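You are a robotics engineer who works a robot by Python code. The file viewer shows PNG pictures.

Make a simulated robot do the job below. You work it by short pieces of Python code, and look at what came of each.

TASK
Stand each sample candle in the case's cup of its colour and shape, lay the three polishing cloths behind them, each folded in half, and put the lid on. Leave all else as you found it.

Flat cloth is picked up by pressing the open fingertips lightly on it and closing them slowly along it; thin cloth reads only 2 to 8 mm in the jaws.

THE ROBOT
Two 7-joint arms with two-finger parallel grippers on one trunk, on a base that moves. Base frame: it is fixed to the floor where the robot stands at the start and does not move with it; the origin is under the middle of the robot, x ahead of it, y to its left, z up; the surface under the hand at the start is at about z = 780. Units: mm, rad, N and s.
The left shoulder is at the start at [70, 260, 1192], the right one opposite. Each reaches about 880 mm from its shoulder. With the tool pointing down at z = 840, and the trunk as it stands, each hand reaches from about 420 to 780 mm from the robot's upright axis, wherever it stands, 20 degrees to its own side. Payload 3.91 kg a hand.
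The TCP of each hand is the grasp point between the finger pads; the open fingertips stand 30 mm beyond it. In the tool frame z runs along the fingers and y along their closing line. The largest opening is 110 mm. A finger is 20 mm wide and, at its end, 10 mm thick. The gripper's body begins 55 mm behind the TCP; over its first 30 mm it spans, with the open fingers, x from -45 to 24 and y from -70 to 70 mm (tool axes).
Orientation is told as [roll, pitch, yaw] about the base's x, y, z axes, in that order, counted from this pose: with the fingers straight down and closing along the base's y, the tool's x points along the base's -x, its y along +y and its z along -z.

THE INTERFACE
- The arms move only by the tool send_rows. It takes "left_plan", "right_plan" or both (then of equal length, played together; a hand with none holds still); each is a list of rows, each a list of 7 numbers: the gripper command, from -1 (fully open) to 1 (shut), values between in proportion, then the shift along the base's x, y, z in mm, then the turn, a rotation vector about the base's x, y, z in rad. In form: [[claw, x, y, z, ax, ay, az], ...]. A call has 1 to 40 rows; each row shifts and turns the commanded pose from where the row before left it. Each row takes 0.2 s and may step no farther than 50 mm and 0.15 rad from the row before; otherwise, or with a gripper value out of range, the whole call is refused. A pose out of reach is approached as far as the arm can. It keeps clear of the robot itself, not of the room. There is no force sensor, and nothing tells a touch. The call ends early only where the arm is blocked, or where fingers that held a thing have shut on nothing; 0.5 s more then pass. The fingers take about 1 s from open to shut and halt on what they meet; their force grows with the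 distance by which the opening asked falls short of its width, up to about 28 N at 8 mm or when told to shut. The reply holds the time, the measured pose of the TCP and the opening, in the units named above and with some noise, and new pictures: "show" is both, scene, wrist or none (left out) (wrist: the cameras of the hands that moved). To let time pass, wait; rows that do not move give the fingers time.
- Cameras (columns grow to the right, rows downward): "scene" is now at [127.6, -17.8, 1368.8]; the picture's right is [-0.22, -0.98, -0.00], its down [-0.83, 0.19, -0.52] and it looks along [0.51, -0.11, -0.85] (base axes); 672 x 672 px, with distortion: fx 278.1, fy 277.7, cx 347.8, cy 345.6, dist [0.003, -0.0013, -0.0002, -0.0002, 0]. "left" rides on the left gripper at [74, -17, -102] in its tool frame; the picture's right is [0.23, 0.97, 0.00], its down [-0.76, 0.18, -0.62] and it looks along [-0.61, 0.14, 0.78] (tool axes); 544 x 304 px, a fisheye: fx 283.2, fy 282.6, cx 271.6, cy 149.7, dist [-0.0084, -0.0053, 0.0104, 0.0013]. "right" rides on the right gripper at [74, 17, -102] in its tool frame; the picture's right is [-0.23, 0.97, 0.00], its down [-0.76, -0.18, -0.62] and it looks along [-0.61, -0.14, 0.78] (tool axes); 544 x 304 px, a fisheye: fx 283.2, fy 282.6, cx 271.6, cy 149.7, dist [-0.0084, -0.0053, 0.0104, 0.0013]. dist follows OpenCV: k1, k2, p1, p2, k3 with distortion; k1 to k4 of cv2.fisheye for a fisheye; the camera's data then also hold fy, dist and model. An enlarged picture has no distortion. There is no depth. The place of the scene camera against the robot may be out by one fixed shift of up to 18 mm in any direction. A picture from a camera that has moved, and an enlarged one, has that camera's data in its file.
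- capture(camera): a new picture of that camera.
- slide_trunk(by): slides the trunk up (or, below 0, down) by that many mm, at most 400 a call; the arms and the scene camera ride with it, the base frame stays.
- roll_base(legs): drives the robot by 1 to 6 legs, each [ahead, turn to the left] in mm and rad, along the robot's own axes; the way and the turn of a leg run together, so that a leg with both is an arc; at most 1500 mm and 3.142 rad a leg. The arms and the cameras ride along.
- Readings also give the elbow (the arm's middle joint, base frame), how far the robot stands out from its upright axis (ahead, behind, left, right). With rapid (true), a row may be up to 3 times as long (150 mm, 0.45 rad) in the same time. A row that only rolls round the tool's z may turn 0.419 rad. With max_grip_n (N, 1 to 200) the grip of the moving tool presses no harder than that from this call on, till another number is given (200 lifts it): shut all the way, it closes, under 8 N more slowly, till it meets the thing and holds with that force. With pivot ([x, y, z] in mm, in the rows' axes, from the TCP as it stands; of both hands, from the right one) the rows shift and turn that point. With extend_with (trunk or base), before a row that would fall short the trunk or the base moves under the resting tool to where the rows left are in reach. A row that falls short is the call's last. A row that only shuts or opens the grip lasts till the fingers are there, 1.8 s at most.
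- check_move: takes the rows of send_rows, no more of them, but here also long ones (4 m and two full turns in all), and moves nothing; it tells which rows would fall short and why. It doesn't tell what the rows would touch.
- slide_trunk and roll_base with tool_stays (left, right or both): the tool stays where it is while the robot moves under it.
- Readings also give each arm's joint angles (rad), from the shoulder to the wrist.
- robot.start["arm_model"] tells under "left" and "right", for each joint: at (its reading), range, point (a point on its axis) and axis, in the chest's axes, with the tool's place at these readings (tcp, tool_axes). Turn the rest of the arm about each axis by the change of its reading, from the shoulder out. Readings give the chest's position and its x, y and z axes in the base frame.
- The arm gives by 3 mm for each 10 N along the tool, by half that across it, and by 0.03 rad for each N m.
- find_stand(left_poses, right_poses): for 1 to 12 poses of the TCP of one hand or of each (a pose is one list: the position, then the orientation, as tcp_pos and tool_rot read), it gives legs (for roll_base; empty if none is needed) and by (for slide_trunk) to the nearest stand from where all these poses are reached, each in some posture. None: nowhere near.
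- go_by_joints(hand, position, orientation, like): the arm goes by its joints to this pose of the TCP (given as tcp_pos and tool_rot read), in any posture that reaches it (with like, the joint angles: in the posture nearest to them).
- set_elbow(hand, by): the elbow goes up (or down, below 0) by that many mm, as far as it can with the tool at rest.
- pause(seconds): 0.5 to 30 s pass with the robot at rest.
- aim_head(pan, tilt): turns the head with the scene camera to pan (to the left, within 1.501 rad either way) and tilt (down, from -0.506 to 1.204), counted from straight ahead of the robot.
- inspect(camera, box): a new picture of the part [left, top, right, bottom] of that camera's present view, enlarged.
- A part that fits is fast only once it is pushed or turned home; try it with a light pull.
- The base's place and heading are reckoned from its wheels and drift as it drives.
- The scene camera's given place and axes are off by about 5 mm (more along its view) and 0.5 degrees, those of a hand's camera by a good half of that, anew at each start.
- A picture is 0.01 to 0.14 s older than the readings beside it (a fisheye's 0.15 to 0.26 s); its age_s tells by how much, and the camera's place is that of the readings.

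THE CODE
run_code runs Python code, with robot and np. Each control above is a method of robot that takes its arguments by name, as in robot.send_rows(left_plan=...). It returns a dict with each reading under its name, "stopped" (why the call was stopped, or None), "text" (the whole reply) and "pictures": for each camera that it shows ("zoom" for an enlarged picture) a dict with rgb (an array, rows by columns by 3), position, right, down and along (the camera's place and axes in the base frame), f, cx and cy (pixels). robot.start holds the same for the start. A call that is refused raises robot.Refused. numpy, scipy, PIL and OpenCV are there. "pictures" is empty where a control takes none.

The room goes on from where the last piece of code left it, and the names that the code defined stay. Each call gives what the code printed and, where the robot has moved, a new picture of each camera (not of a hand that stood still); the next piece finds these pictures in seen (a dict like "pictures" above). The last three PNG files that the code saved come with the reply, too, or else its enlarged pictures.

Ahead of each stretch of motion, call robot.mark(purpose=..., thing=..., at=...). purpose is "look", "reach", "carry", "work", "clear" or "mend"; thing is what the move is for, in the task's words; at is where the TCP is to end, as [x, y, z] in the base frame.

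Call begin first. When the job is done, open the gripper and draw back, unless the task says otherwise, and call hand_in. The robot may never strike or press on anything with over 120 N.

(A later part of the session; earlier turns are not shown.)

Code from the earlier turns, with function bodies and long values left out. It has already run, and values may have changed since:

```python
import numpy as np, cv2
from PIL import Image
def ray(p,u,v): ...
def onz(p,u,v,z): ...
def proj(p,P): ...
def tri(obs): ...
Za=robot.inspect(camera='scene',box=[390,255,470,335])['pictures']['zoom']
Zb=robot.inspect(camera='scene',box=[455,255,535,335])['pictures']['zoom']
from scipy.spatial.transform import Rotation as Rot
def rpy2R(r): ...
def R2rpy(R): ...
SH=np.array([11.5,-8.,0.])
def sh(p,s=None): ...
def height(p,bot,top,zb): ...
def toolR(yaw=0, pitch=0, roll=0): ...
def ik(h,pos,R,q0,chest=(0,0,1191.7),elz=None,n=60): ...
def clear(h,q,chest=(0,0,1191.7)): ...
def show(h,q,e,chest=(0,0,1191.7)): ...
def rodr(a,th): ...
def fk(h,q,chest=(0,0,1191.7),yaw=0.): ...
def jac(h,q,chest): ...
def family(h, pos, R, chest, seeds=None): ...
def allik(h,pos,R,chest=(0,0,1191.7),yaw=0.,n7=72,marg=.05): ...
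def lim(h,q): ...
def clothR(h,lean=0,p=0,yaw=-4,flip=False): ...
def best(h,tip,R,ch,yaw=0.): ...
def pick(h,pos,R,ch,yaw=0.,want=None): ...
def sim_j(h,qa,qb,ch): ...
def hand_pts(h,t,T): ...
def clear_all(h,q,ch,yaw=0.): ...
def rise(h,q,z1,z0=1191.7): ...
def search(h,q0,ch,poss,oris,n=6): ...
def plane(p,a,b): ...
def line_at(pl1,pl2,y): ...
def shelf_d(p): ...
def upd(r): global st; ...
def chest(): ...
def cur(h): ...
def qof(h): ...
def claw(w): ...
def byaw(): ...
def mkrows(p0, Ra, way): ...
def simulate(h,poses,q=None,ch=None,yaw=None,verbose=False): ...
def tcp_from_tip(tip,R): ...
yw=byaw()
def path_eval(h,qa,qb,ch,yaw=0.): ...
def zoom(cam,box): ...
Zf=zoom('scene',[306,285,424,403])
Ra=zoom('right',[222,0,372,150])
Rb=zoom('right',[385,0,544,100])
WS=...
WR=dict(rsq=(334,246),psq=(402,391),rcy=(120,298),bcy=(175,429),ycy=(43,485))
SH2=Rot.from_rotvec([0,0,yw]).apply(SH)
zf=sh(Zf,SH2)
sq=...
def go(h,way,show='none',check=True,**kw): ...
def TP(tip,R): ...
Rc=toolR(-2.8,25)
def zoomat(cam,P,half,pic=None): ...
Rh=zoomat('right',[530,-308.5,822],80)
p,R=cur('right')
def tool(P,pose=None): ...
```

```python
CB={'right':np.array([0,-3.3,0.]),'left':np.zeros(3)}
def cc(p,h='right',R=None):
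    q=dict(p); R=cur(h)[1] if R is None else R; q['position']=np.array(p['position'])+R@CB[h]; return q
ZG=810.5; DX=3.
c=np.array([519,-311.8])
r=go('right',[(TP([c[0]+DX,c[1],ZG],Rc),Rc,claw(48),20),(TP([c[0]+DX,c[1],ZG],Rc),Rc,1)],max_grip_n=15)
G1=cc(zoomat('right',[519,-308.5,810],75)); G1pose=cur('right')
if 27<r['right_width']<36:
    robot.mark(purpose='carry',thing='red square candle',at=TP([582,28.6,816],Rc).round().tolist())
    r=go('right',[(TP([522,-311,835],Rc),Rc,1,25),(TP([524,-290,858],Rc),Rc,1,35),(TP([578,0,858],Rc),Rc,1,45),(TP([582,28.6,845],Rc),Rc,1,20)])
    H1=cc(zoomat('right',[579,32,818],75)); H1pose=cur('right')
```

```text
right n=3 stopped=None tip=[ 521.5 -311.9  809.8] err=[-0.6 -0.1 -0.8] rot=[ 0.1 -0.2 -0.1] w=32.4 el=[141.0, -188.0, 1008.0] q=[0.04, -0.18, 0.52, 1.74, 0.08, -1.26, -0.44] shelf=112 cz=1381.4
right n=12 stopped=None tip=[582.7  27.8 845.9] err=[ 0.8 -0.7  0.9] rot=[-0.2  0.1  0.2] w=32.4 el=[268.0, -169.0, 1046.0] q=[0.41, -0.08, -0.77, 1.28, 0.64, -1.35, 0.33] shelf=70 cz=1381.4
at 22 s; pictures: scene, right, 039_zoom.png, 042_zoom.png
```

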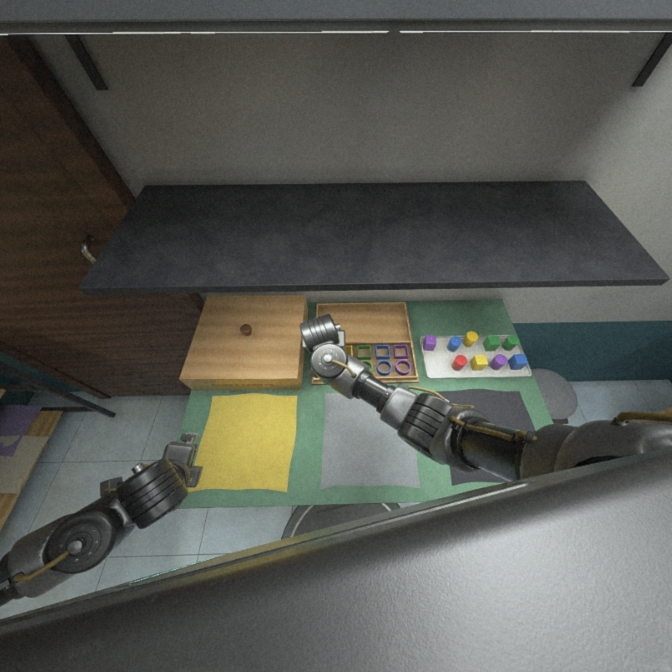

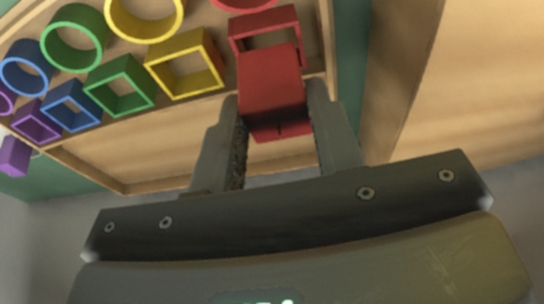

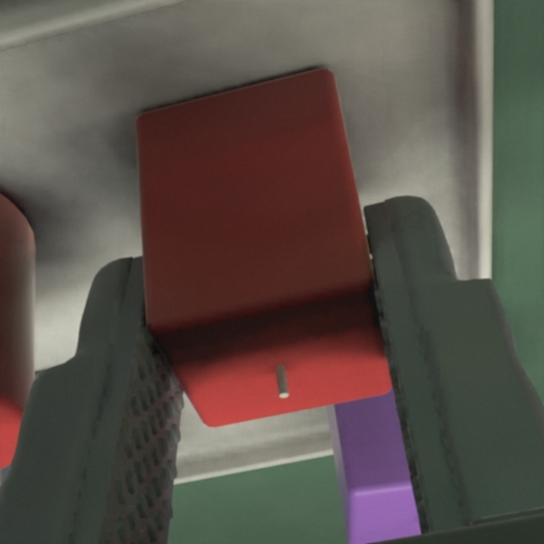

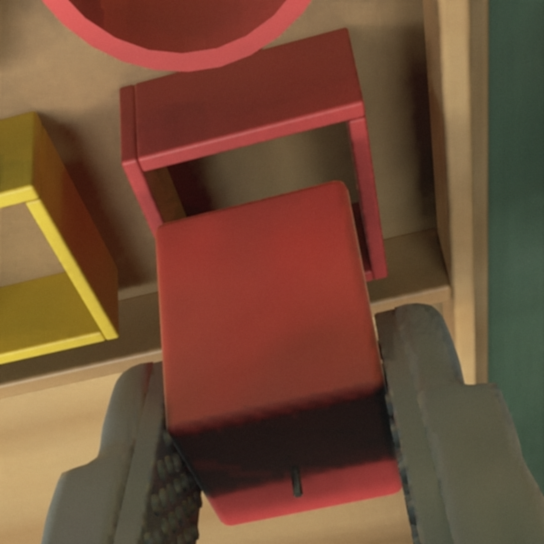

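```python
def shift_pose(X,a,b): return b[0]+b[1]@(a[1].T@(X-a[0]))
print('at grasp',onz(G1,280,366,824.4),onz(G1,137,115,783.5),onz(G1,331,67,783.5))
dz=H1pose[0][2]-G1pose[0][2]; print(dz,'pred',shift_pose(onz(G1,280,366,824.4),G1pose,H1pose),shift_pose(onz(G1,137,115,783.5),G1pose,H1pose),shift_pose(onz(G1,331,67,783.5),G1pose,H1pose))
print('now',onz(H1,296,467,824.4+dz),onz(H1,158,226,783.5+dz),onz(H1,344,180,783.5+dz))
for z in (807,808,809,810):
    a,b,c_,d_,e_=[onz(H1,*u,z) for u in [(142,172),(348,121),(122,161),(362,102),(387,277)]]
    print(z,a,b,np.linalg.norm(a-b).round(1),c_,d_,e_,np.linalg.norm(c_-d_).round(1),np.linalg.norm(e_-d_).round(1))
print(height(H1,(120,87),(122,161),788),height(H1,(348,28),(362,102),788))
Rb_c=dict(Rb); Rb_c['position']=Rb['position']+Rc@CB['right']
H2=cc(zoom('right',[0,20,240,160]))
```

```text
at grasp [ 518.9 -311.9  824.4] [ 502.3 -326.7  783.5] [ 503.5 -295.6  783.5]
36.200000000000045 pred [580.2  27.9 860.5] [563.5  12.7 819.8] [564.5  43.9 819.7]
now [579.8  28.3 860.6] [563.3  13.1 819.7] [564.3  44.2 819.7]
807 [562.6  11.  807. ] [564.1  46.6 807. ] 35.6 [559.4   8.6 807. ] [561.3  49.3 807. ] [602.2  47.8 807. ] 40.8 41.0
808 [561.8  11.2 808. ] [563.2  46.6 808. ] 35.4 [558.6   8.9 808. ] [560.5  49.3 808. ] [601.1  47.8 808. ] 40.4 40.6
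809 [561.   11.5 809. ] [562.4  46.6 809. ] 35.1 [557.9   9.2 809. ] [559.7  49.3 809. ] [600.   47.8 809. ] 40.1 40.3
810 [560.2  11.8 810. ] [561.6  46.6 810. ] 34.8 [557.1   9.6 810. ] [559.   49.3 810. ] [598.9  47.8 810. ] 39.8 40.0
(array([559.4,   8.6, 788. ]), array([559.4,   8.6, 807. ])) (array([561.3,  49.6, 788. ]), array([561.3,  49.3, 807. ]))
at 22 s; pictures: 044_zoom.png
```

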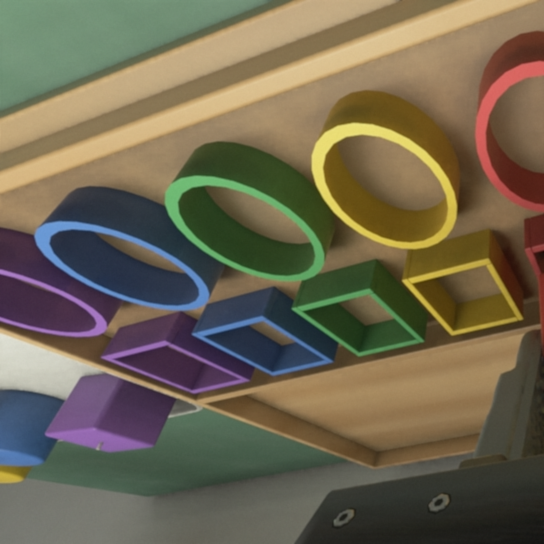

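```python
D={'y':([(404,279),(486,261),(524,317),(455,337)],[(380,260),(489,235),(408,302),(328,322)]),'g':([(295,307),(367,287),(426,340),(360,356)],[(264,286),(356,265),(296,328),(221,346)]),'b':([(193,333),(261,313),(338,360),(275,375)],[(153,313),(235,294),(189,349),(123,369)]),'p':([(103,358),(171,337),(252,379),(192,395)],[(45,338),(122,323),(97,374),(32,388)])}
for k,(a,b) in D.items():
    T_=[tri([(H2,*u),(Rb_c,*v)]) for u,v in zip(a,b)]; Q=np.array([t[0] for t in T_]); print(k,Q.mean(0),np.linalg.norm(Q-np.roll(Q,1,0),axis=1),[t[1][0] for t in T_], np.mean([onz(H2,*u,807) for u in a],0))
```

```text
y [579.5 -29.5 805.1] [40.  41.9 41.5 40.6] [0.6, 1.3, 0.9, 1.5] [579.2 -28.8 807. ]
g [576.8 -86.8 805. ] [41.  40.9 42.7 41.6] [1.3, 0.9, 0.9, 0.9] [576.4 -85.6 807. ]
b [ 574.7 -144.   804.9] [42.4 41.  44.1 41. ] [1.4, 0.7, 1.8, 0.5] [ 574.3 -142.4  807. ]
p [ 572.3 -201.2  805.9] [40.3 42.8 40.7 41.8] [2.1, 0.2, 0.5, 1.5] [ 572.8 -200.9  807. ]
at 22 s; pictures: none, as the robot has not moved
```

```python
CAND=dict(rsq=(519,-311.9),psq=(593.1,-297),bcy=(584.2,-373.9),ycy=(599.5,-429.4),rcy=(516.8,-371.3),ysq=(514.3,-431.5),pcy=(511.6,-491),bsq=(509.2,-551),gsq=(580,-493.5),gcy=(576.7,-553))
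CYAW=dict(psq=-11.,ysq=-3.,gsq=-3.,bsq=-2.6)
NAME=dict(r='red',y='yellow',g='green',b='blue',p='purple')
def nm(k): return NAME[k[0]]+(' square' if k[1:]=='sq' else ' round')+' candle'
cy=np.radians(-2.5); ex=np.array([np.cos(cy),np.sin(cy)]); ey=np.array([-np.sin(cy),np.cos(cy)])
CUP={}
for i,k in enumerate('rygbp'):
    CUP[k+'sq']=np.array([581.7,28.])-ey*57.6*i; CUP[k+'cy']=CUP[k+'sq']-ex*55.6
print(CUP)
Rc=toolR(-2.6,25)
def tipnow(h='right'): p,R=cur(h); return p+R[:,2]*30
def place(k,d):
    t=tipnow(); x,y=t[0]+d[0],t[1]+d[1]; zg=GP[0][2]+GP[1][2,2]*30+4.3
    robot.mark(purpose='carry',thing=nm(k),at=TP([x,y,zg],Rc).round().tolist())
    r=go('right',[(TP([x,y,zg+23],Rc),Rc,1,-1),(TP([x,y,zg],Rc),Rc,1,-2)])
    e=tipnow()-[x,y,zg]
    if r['stopped'] or abs(e[2])>2.2 or np.hypot(*e[:2])>2.5: raise RuntimeError('not seated? %s'%e)
    return x,y,zg
def fetch(k,frm,prev):
    c=np.array(CAND[k]); Rg=toolR(CYAW.get(k,-2.6),25); w=claw(48 if k[1:]=='sq' else 51); g=np.r_[c+DX*ex,ZG]
    x,y,z=frm; o=claw(43 if prev[1:]=='sq' else 46)
    u=(g[:2]-[x,y]); u/=np.linalg.norm(u)
    robot.mark(purpose='reach',thing=nm(k),at=TP(g,Rg).round().tolist())
    r=go('right',[(TP([x,y,z],Rc),Rc,o),(TP([x,y,843],Rc),Rc,o,30),(TP([x+u[0]*22,y+u[1]*22,858],Rc),Rc,w,30),(TP([g[0]-u[0]*25,g[1]-u[1]*25,856],Rg),Rg,w,48),(TP([g[0],g[1],842],Rg),Rg,w,30),(TP(g,Rg),Rg,w,18),(TP(g,Rg),Rg,1)])
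    global GP,GZ
    GP=cur('right'); GZ=cc(zoomat('right',[c[0],c[1]+3,810],75))
    if r['stopped'] or not 30<r['right_width']<37: raise RuntimeError('grasp')
    d=np.r_[CUP[k]+DX*ex,846]; u=(d[:2]-g[:2]); u/=np.linalg.norm(u)
    robot.mark(purpose='carry',thing=nm(k),at=TP([d[0],d[1],814],Rc).round().tolist())
    r=go('right',[(TP([g[0],g[1],855],Rg),Rg,1,25),(TP([g[0]+u[0]*10,g[1]+u[1]*10,872],Rg),Rg,1,30),(TP([d[0]-u[0]*12,d[1]-u[1]*12,872],Rc),Rc,1,48),(TP([d[0],d[1],860],Rc),Rc,1,20),(TP(d,Rc),Rc,1,20)])
    global HP,HZ
    HP=cur('right'); HZ=cc(zoomat('right',[CUP[k][0],CUP[k][1]+3,814],75))
    overlay(k)
def outline(k,c,z,inner):
    if k[1:]=='sq':
        h=inner/2; P=[c+a*h*ex+b*h*ey for a,b in ((-1,-1),(-1,1),(1,1),(1,-1),(-1,-1))]
    else: P=[c+inner/2*np.array([np.cos(a),np.sin(a)]) for a in np.linspace(0,2*np.pi,49)]
    return np.array([[p[0],p[1],z] for p in P])
def draw(pic,curves,name,s=2):
    im=cv2.resize(np.ascontiguousarray(pic['rgb']),None,fx=s,fy=s,interpolation=cv2.INTER_CUBIC)
    for P,col in curves:
        uv=(proj(pic,P)+.5)*s-.5; cv2.polylines(im,[np.round(uv*16).astype(np.int32)],False,col,1,cv2.LINE_AA,4)
    Image.fromarray(im).save(name)
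def overlay(k):
    sq=k[1:]=='sq'; c=np.array(CAND[k]); dz=HP[0][2]-GP[0][2]
    C=shift_pose(np.r_[c,783.3],GP,HP); C2=shift_pose(np.r_[c,829.5],GP,HP); print('candle assumed',C,'cup',CUP[k],'diff',CUP[k]-C[:2])
    draw(HZ,[(outline(k,CUP[k],806.3,36 if sq else 39),(255,255,255)),(outline(k,C[:2],C[2],32.2 if sq else 35.2),(0,255,255)),(np.array([C2-[0,0,5],C2]),(0,255,255))],'hover.png')
GP=G1pose
frm=place('rsq',(1.7,0))
fetch('ysq',frm,'rsq')
```

```text
{'rsq': array([581.7,  28. ]), 'rcy': array([526.2,  30.4]), 'ysq': array([579.2, -29.5]), 'ycy': array([523.6, -27.1]), 'gsq': array([576.7, -87.1]), 'gcy': array([521.1, -84.7]), 'bsq': array([ 574.2, -144.6]), 'bcy': array([ 518.6, -142.2]), 'psq': array([ 571.7, -202.2]), 'pcy': array([ 516.1, -199.8])}
right n=3 stopped=None tip=[584.8  28.4 815.1] err=[0.3 0.7 1. ] rot=[-0.2 -0.2 -0.1] w=32.4 el=[260.0, -157.0, 1045.0] q=[0.39, -0.12, -0.7, 1.17, 0.57, -1.22, 0.34] shelf=101 cz=1381.5
right n=16 stopped=None tip=[ 516.6 -432.6  809.4] err=[-0.6 -1.  -1.1] rot=[0.2 0.2 0.1] w=32.4 el=[212.0, -203.0, 1019.0] q=[0.25, -0.14, 1.04, 1.62, -0.17, -1.33, -0.69] shelf=112 cz=1381.4
right n=14 stopped=None tip=[582.4 -29.5 845. ] err=[ 0.2  0.2 -1. ] rot=[-0.2 -0.1  0. ] w=32.4 el=[259.0, -227.0, 1033.0] q=[0.35, 0.06, -0.7, 1.45, 0.4, -1.39, 0.49] shelf=70 cz=1381.4
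candle assumed [580.3 -28.6 818.9] cup [579.2 -29.5] diff [-1.1 -0.9]
at 31 s; pictures: scene, right, hover.png
```

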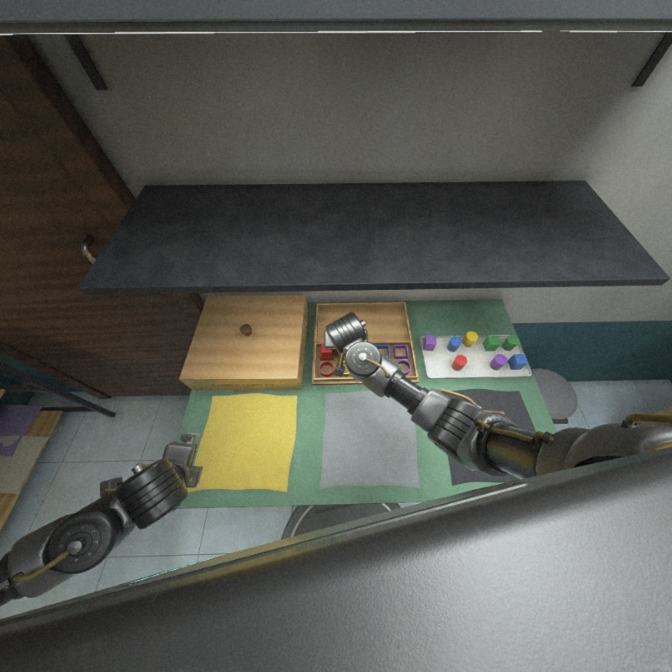

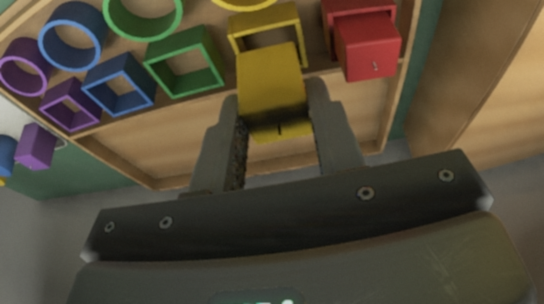

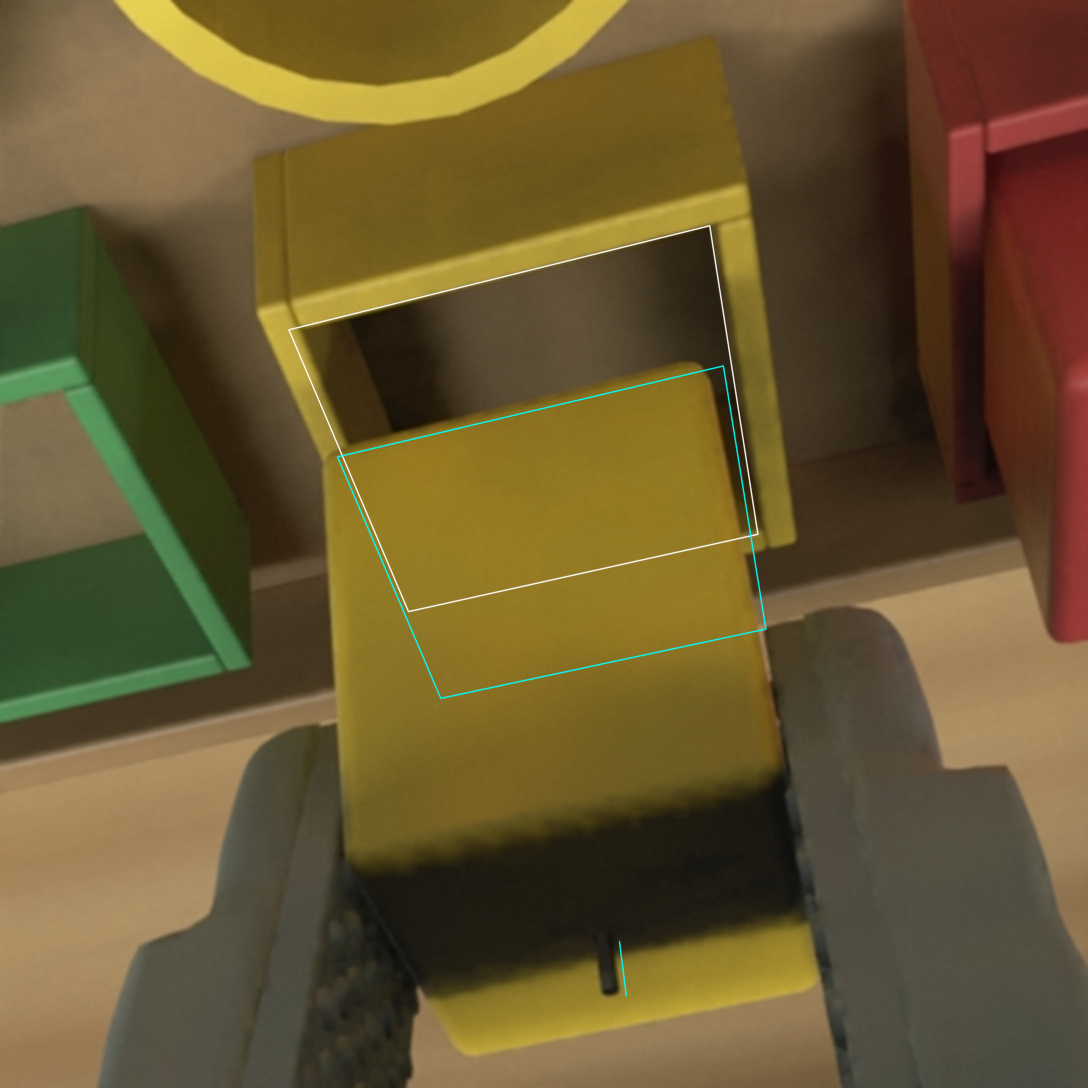

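```python
for i,k in enumerate('rygbp'):
    CUP[k+'sq']=np.array([581.7,28.3])-ey*57.35*i; CUP[k+'cy']=CUP[k+'sq']-ex*55.6
def overlay(k):
    sq=k[1:]=='sq'; c=np.array(CAND[k]); l=tool(np.r_[c,815],GP); c=c-GP[1][:2,1]*l[1]
    C=shift_pose(np.r_[c,783.3],GP,HP); C2=shift_pose(np.r_[c,829.5],GP,HP); print('candle assumed',C,'cup',CUP[k],'diff',CUP[k]-C[:2])
    draw(HZ,[(outline(k,CUP[k],806.3,36 if sq else 39),(255,255,255)),(outline(k,C[:2],C[2],32.2 if sq else 35.2),(0,255,255)),(np.array([C2-[0,0,5],C2]),(0,255,255))],'hover.png')
frm=place('ysq',(-0.6,0.6))
fetch('gsq',frm,'ysq')
```

```text
right n=3 stopped=None tip=[581.4 -29.  814.6] err=[-0.3 -0.1  0.9] rot=[0.1 0.1 0.1] w=32.4 el=[248.0, -213.0, 1029.0] q=[0.32, 0.02, -0.65, 1.35, 0.42, -1.28, 0.44] shelf=101 cz=1381.1
right n=16 stopped=None tip=[ 582.4 -493.8  809.7] err=[-0.4 -0.2 -0.7] rot=[0.1 0.3 0.1] w=32.4 el=[253.0, -294.0, 1033.0] q=[0.32, 0.12, 0.94, 1.29, -0.32, -1.24, -0.44] shelf=106 cz=1381.1
right n=14 stopped=None tip=[580.3 -86.8 846. ] err=[ 0.5 -0.3 -0.1] rot=[-0.2 -0.2 -0.2] w=32.4 el=[237.0, -263.0, 1024.0] q=[0.27, 0.14, -0.57, 1.57, 0.27, -1.4, 0.49] shelf=70 cz=1381.1
candle assumed [578.1 -86.9 819.5] cup [576.7 -86.3] diff [-1.4  0.6]
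at 40 s; pictures: scene, right, hover.png
```

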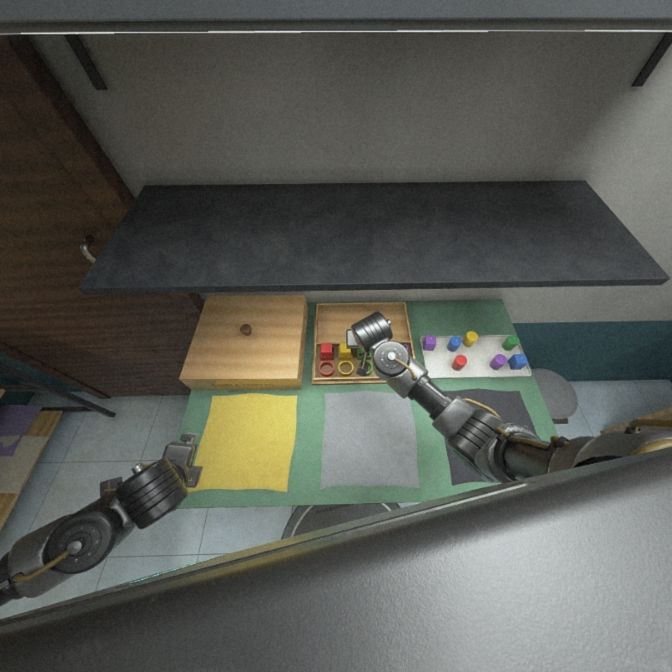

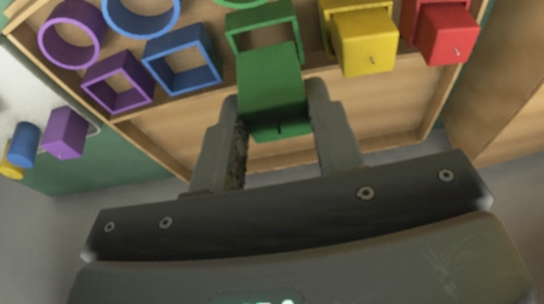

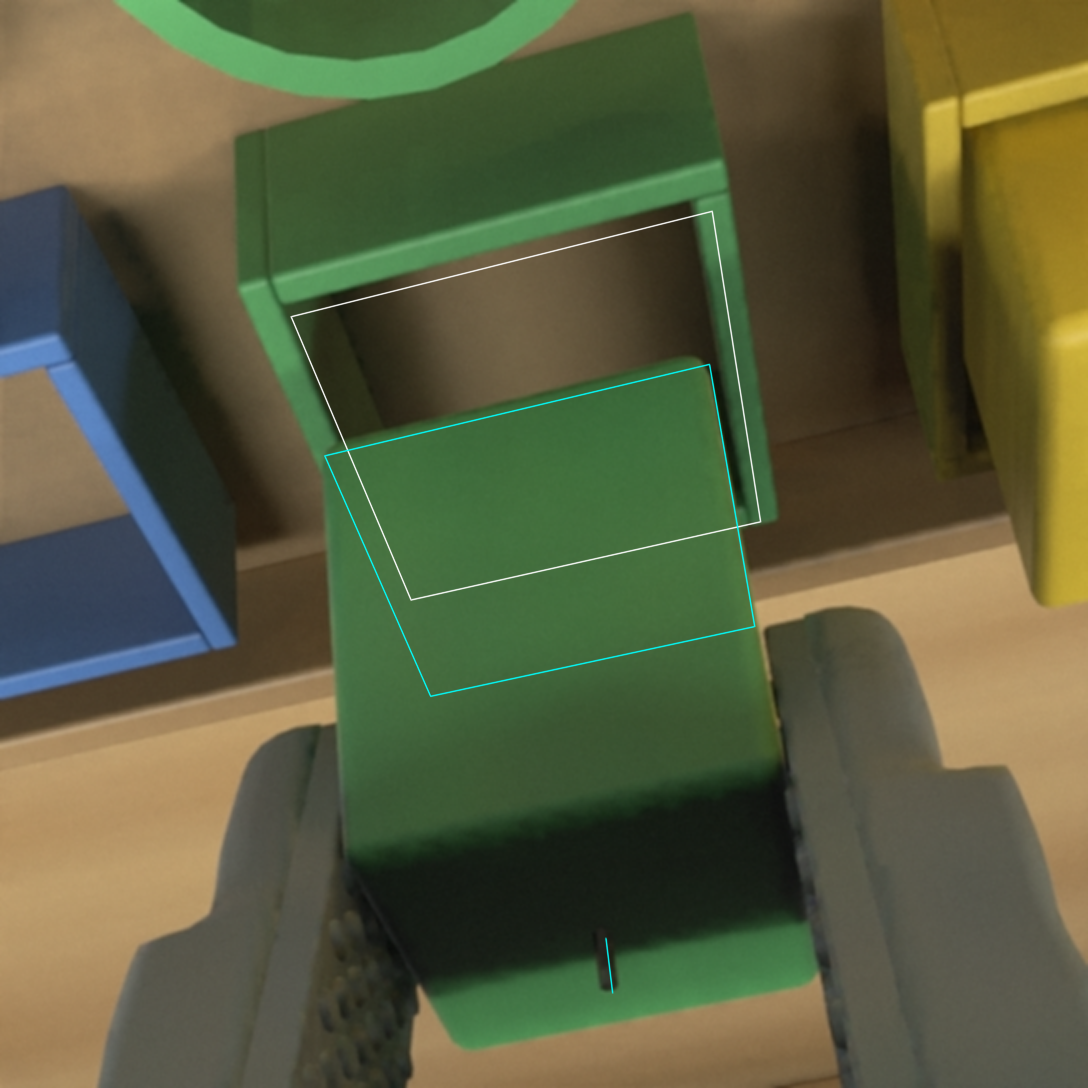

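```python
for i,k in enumerate('rygbp'):
    CUP[k+'sq']=np.array([581.2,28.3])-ey*57.6*i; CUP[k+'cy']=CUP[k+'sq']-ex*55.6
frm=place('gsq',(-1.5,-0.2))
fetch('bsq',frm,'gsq')
```

```text
right n=3 stopped=None tip=[578.3 -86.2 815. ] err=[-0.6  0.7  0.9] rot=[ 0.2 -0.2 -0.1] w=32.4 el=[229.0, -256.0, 1021.0] q=[0.24, 0.12, -0.55, 1.48, 0.26, -1.29, 0.49] shelf=101 cz=1381.2
right n=16 stopped=None tip=[ 512.6 -551.5  810.5] err=[ 0.5 -0.4  0. ] rot=[0.1 0.2 0.2] w=32.4 el=[244.0, -301.0, 1031.0] q=[0.32, 0.12, 1.26, 1.35, -0.51, -1.33, -0.58] shelf=110 cz=1381.1
right n=14 stopped=None tip=[ 576.2 -143.5  845.5] err=[-0.4  1.  -0.5] rot=[ 0.   0.1 -0.2] w=32.4 el=[210.0, -285.0, 1017.0] q=[0.18, 0.17, -0.36, 1.65, 0.07, -1.39, 0.51] shelf=70 cz=1381.1
candle assumed [ 572.9 -143.4  818.3] cup [ 573.7 -144.3] diff [ 0.8 -0.9]
at 48 s; pictures: scene, right, hover.png
```

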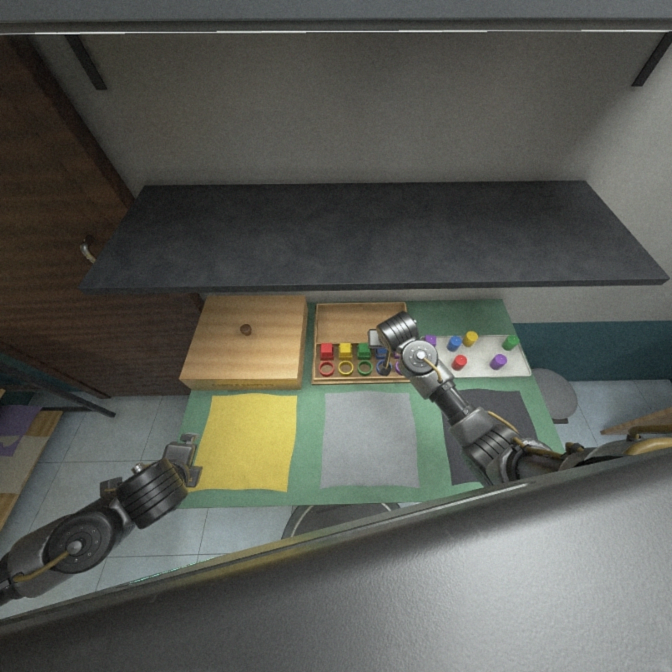

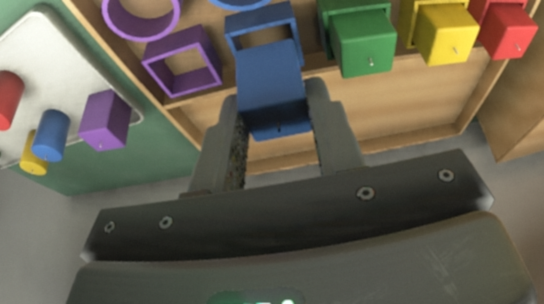

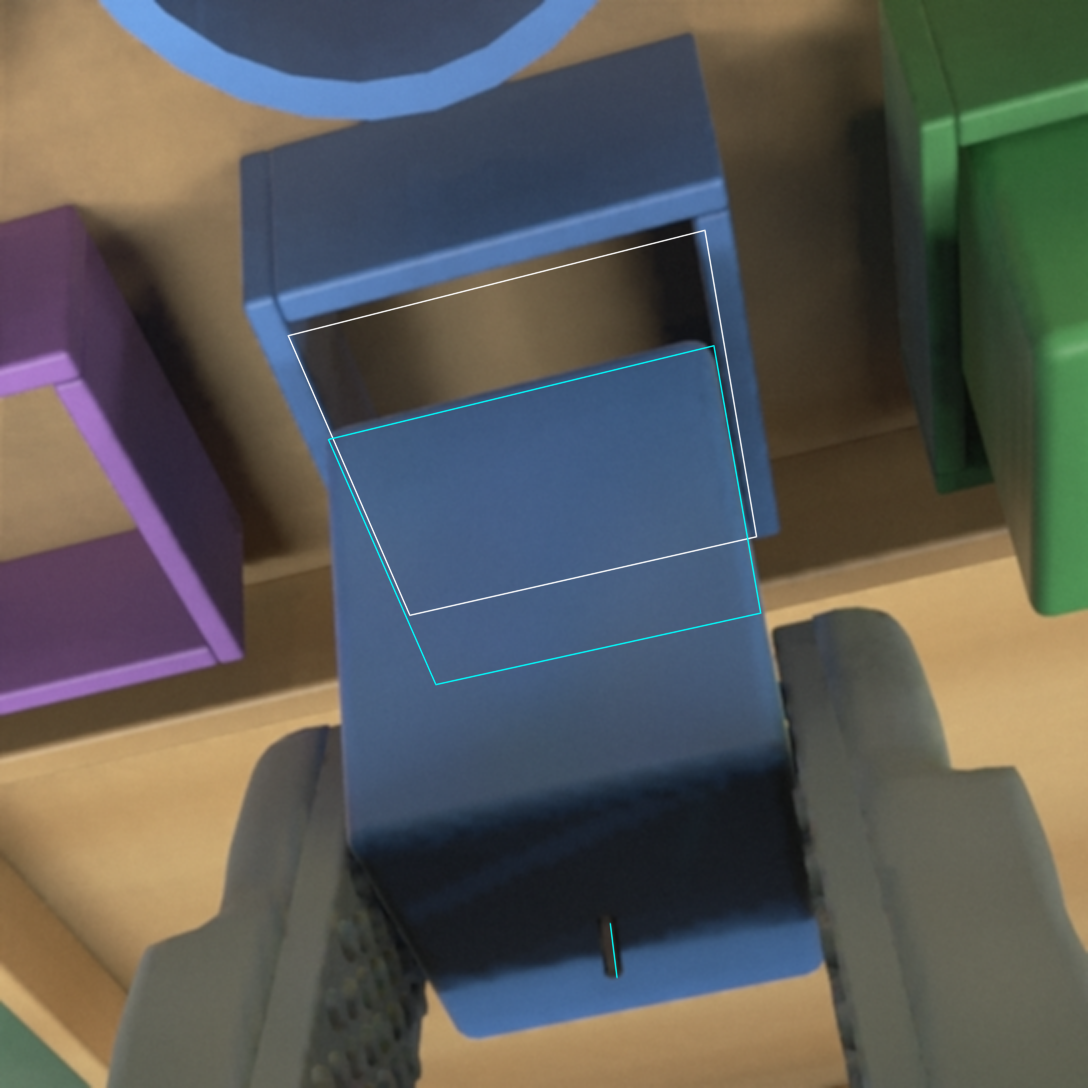

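```python
for i,k in enumerate('rygbp'):
    CUP[k+'sq']=np.array([580.7,28.3])-ey*57.7*i; CUP[k+'cy']=CUP[k+'sq']-ex*55.6
frm=place('bsq',(0.3,-1.2))
fetch('psq',frm,'bsq')
```

```text
right n=3 stopped=None tip=[ 577.1 -145.1  815.8] err=[ 0.6 -0.5  1. ] rot=[0.  0.1 0.3] w=32.4 el=[207.0, -283.0, 1016.0] q=[0.17, 0.16, -0.36, 1.56, 0.06, -1.29, 0.51] shelf=100 cz=1381.1
right n=10 stopped=None tip=[ 595.7 -297.7  809. ] err=[-0.4 -0.4 -1.5] rot=[-0.4  0.1  0.1] w=32.4 el=[194.0, -294.0, 1014.0] q=[0.12, 0.15, 0.1, 1.52, -0.07, -1.23, 0.33] shelf=106 cz=1381.1
right n=7 stopped=None tip=[ 574.2 -202.5  846.4] err=[ 0.4 -0.1  0.3] rot=[-0.  -0.2 -0.2] w=32.4 el=[184.0, -285.0, 1011.0] q=[0.1, 0.14, -0.12, 1.7, -0.05, -1.37, 0.39] shelf=69 cz=1381.1
candle assumed [ 571.6 -202.2  820.6] cup [ 570.6 -202.3] diff [-1.  -0.1]
at 55 s; pictures: scene, right, hover.png
```

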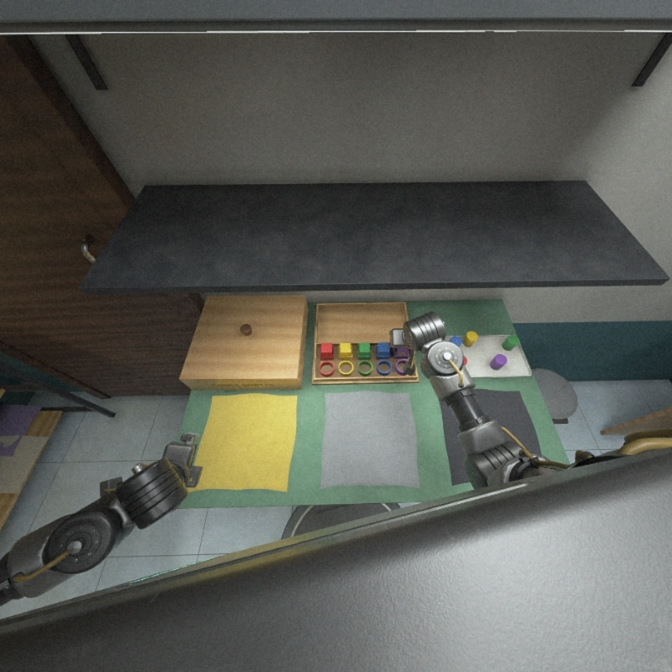

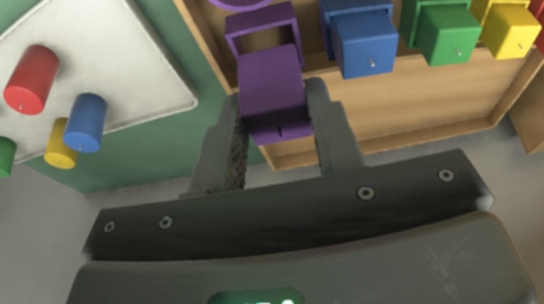

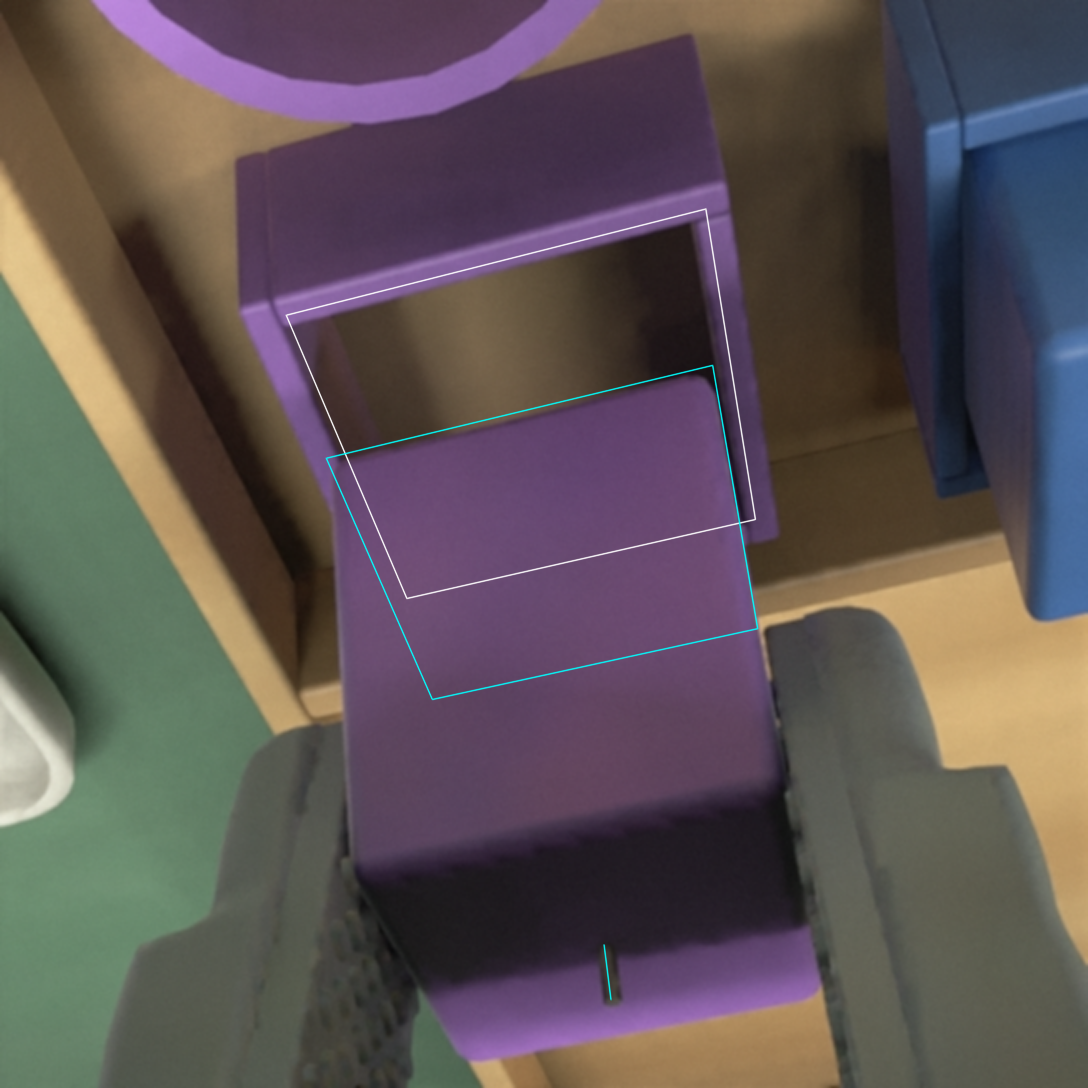

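```python
for i,k in enumerate('rygbp'):
    CUP[k+'sq']=np.array([581.0,28.3])-ey*57.75*i; CUP[k+'cy']=CUP[k+'sq']-ex*55.6
frm=place('psq',(-0.5,-0.6))
fetch('rcy',frm,'psq')
```

```text
right n=3 stopped=None tip=[ 573.6 -203.4  814.8] err=[-0.2 -0.1  1.4] rot=[-0.1 -0.3 -0.1] w=32.4 el=[182.0, -289.0, 1011.0] q=[0.1, 0.15, -0.15, 1.61, -0.03, -1.26, 0.4] shelf=101 cz=1381.2
right n=10 stopped=None tip=[ 519.1 -371.1  808.7] err=[-0.5  0.2 -1.7] rot=[ 0.4  0.3 -0.2] w=34.7 el=[152.0, -238.0, 1004.0] q=[0.05, -0.06, 0.71, 1.68, -0.48, -1.27, -0.04] shelf=112 cz=1381.2
right n=13 stopped=None tip=[529.1  31.  846.3] err=[0.5 0.4 0.2] rot=[-0.1 -0.2  0. ] w=34.7 el=[279.0, -234.0, 1042.0] q=[0.42, 0.1, -0.95, 1.5, 0.0, -1.48, 1.12] shelf=81 cz=1381.2
candle assumed [527.   30.8 820.8] cup [525.5  30.7] diff [-1.5 -0.1]
at 62 s; pictures: scene, right, hover.png
```

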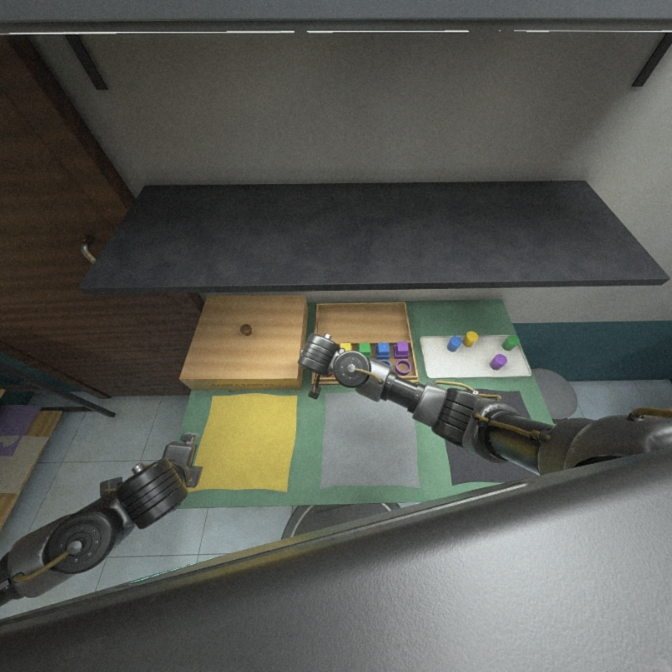

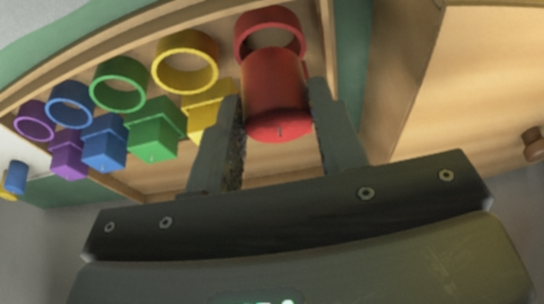

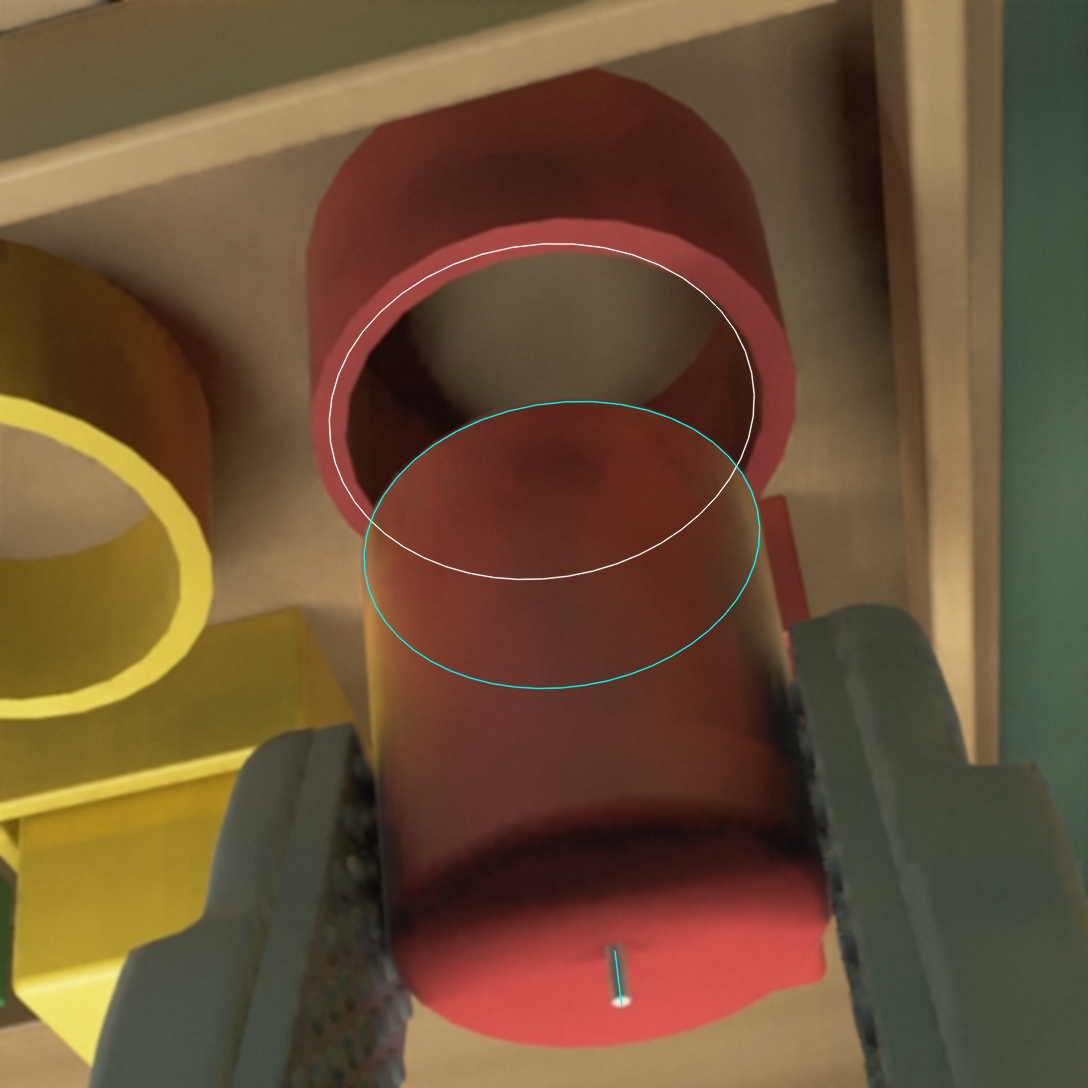

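```python
import inspect as _i
def fetch(k,frm,prev,wo=48):
    c=np.array(CAND[k]); Rg=toolR(CYAW.get(k,-2.6),25); w=claw(wo); g=np.r_[c+DX*ex,ZG+.7]
    x,y,z=frm; o=claw(43 if prev[1:]=='sq' else 45)
    u=(g[:2]-[x,y]); u/=np.linalg.norm(u)
    robot.mark(purpose='reach',thing=nm(k),at=TP(g,Rg).round().tolist())
    r=go('right',[(TP([x,y,z],Rc),Rc,o),(TP([x,y,843],Rc),Rc,o,30),(TP([x+u[0]*22,y+u[1]*22,858],Rc),Rc,w,30),(TP([g[0]-u[0]*25,g[1]-u[1]*25,856],Rg),Rg,w,48),(TP([g[0],g[1],845],Rg),Rg,w,30),(TP(g,Rg),Rg,w,18),(TP(g,Rg),Rg,1)])
    global GP,GZ
    GP=cur('right'); GZ=cc(zoomat('right',[c[0],c[1]+3,810],75))
    if r['stopped'] or not 30<r['right_width']<37: raise RuntimeError('grasp')
    d=np.r_[CUP[k]+DX*ex,846]; u=(d[:2]-g[:2]); u/=np.linalg.norm(u)
    robot.mark(purpose='carry',thing=nm(k),at=TP([d[0],d[1],814],Rc).round().tolist())
    r=go('right',[(TP([g[0],g[1],858],Rg),Rg,1,25),(TP([g[0]+u[0]*10,g[1]+u[1]*10,874],Rg),Rg,1,30),(TP([d[0]-u[0]*12,d[1]-u[1]*12,872],Rc),Rc,1,48),(TP([d[0],d[1],860],Rc),Rc,1,20),(TP(d,Rc),Rc,1,20)])
    global HP,HZ
    HP=cur('right'); HZ=cc(zoomat('right',[CUP[k][0],CUP[k][1]+3,814],75))
    overlay(k)
def overlay(k):
    sq=k[1:]=='sq'; c=np.array(CAND[k]); l=tool(np.r_[c,815],GP); c=c-GP[1][:2,1]*l[1]
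    C=shift_pose(np.r_[c,783.3],GP,HP); C2=shift_pose(np.r_[c,829.5],GP,HP); print('candle assumed',C,'cup',CUP[k],'diff',CUP[k]-C[:2])
    draw(HZ,[(outline(k,CUP[k],806.3,36 if sq else 38.3),(255,255,255)),(outline(k,C[:2],C[2],32.2 if sq else 35.2),(0,255,255)),(np.array([C2-[0,0,5],C2]),(0,255,255))],'hover.png')
for k in 'ygbp': CUP[k+'cy']=CUP[k+'cy']+[.4,.4]
frm=place('rcy',(-0.6,0.7))
fetch('ycy',frm,'rcy',46)
```

```text
right n=3 stopped=None tip=[528.7  31.2 814.1] err=[ 0.3 -0.5  1.1] rot=[-0.1  0.2 -0. ] w=34.7 el=[277.0, -230.0, 1041.0] q=[0.41, 0.09, -0.97, 1.4, 0.02, -1.39, 1.13] shelf=110 cz=1381.2
right n=16 stopped=None tip=[ 601.9 -429.6  810.3] err=[-0.5 -0.1 -0.9] rot=[0.  0.2 0.3] w=34.7 el=[223.0, -343.0, 1033.0] q=[0.2, 0.26, 0.54, 1.31, -0.65, -1.12, 0.29] shelf=100 cz=1381.4
right n=14 stopped=None tip=[526.5 -26.  846.1] err=[0.2 0.7 0.1] rot=[ 0.   0.1 -0.2] w=34.7 el=[260.0, -278.0, 1035.0] q=[0.34, 0.2, -0.81, 1.63, -0.18, -1.48, 1.19] shelf=80 cz=1381.4
candle assumed [524.2 -25.9 819.1] cup [523.3 -26.6] diff [-0.9 -0.7]
at 71 s; pictures: scene, right, hover.png
```

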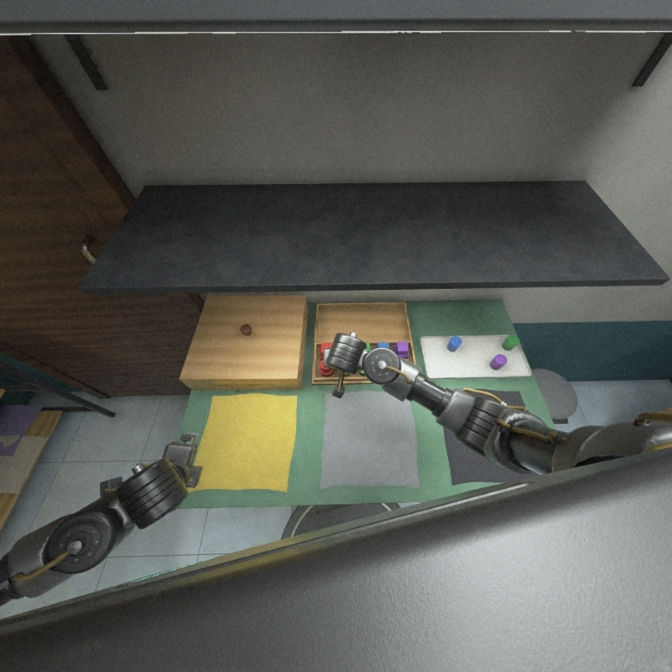

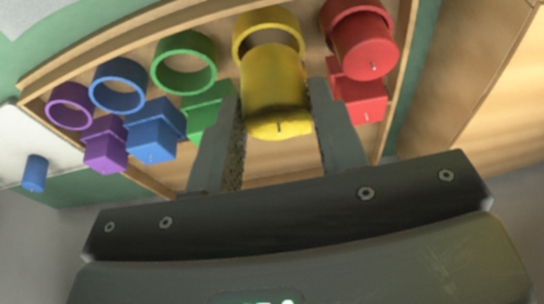

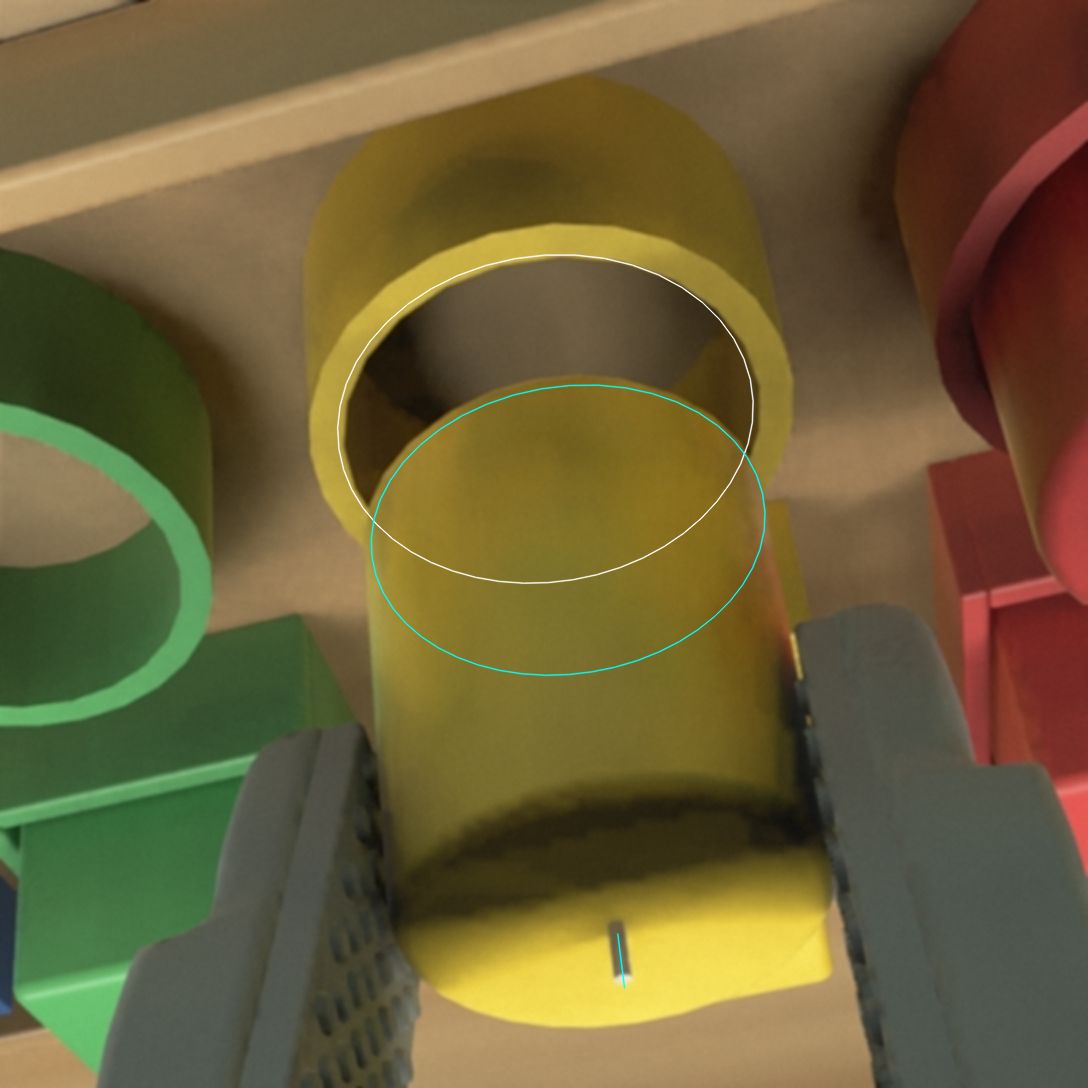

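```python
frm=place('ycy',(0.3,0))
fetch('gcy',frm,'ycy',50)
```

```text
right n=3 stopped=None tip=[527.8 -26.5 815.5] err=[ 0.7 -0.5  0.8] rot=[-0.1 -0.5  0.4] w=34.7 el=[269.0, -285.0, 1039.0] q=[0.37, 0.23, -0.9, 1.54, -0.19, -1.38, 1.28] shelf=109 cz=1381.0
right n=18 stopped=None tip=[ 579.3 -553.7  810. ] err=[-0.3 -0.6 -1.2] rot=[ 0.2  0.2 -0.1] w=34.7 el=[232.0, -420.0, 1066.0] q=[0.22, 0.47, 0.68, 1.04, -0.82, -0.96, 0.26] shelf=93 cz=1380.7
right n=15 stopped=None tip=[523.8 -84.  846.2] err=[0.1 0.3 0.2] rot=[ 0.2  0.2 -0.1] w=34.7 el=[237.0, -313.0, 1030.0] q=[0.25, 0.28, -0.61, 1.72, -0.5, -1.46, 1.34] shelf=80 cz=1380.7
candle assumed [521.2 -83.9 819.5] cup [520.8 -84.3] diff [-0.4 -0.3]
at 80 s; pictures: scene, right, hover.png
```

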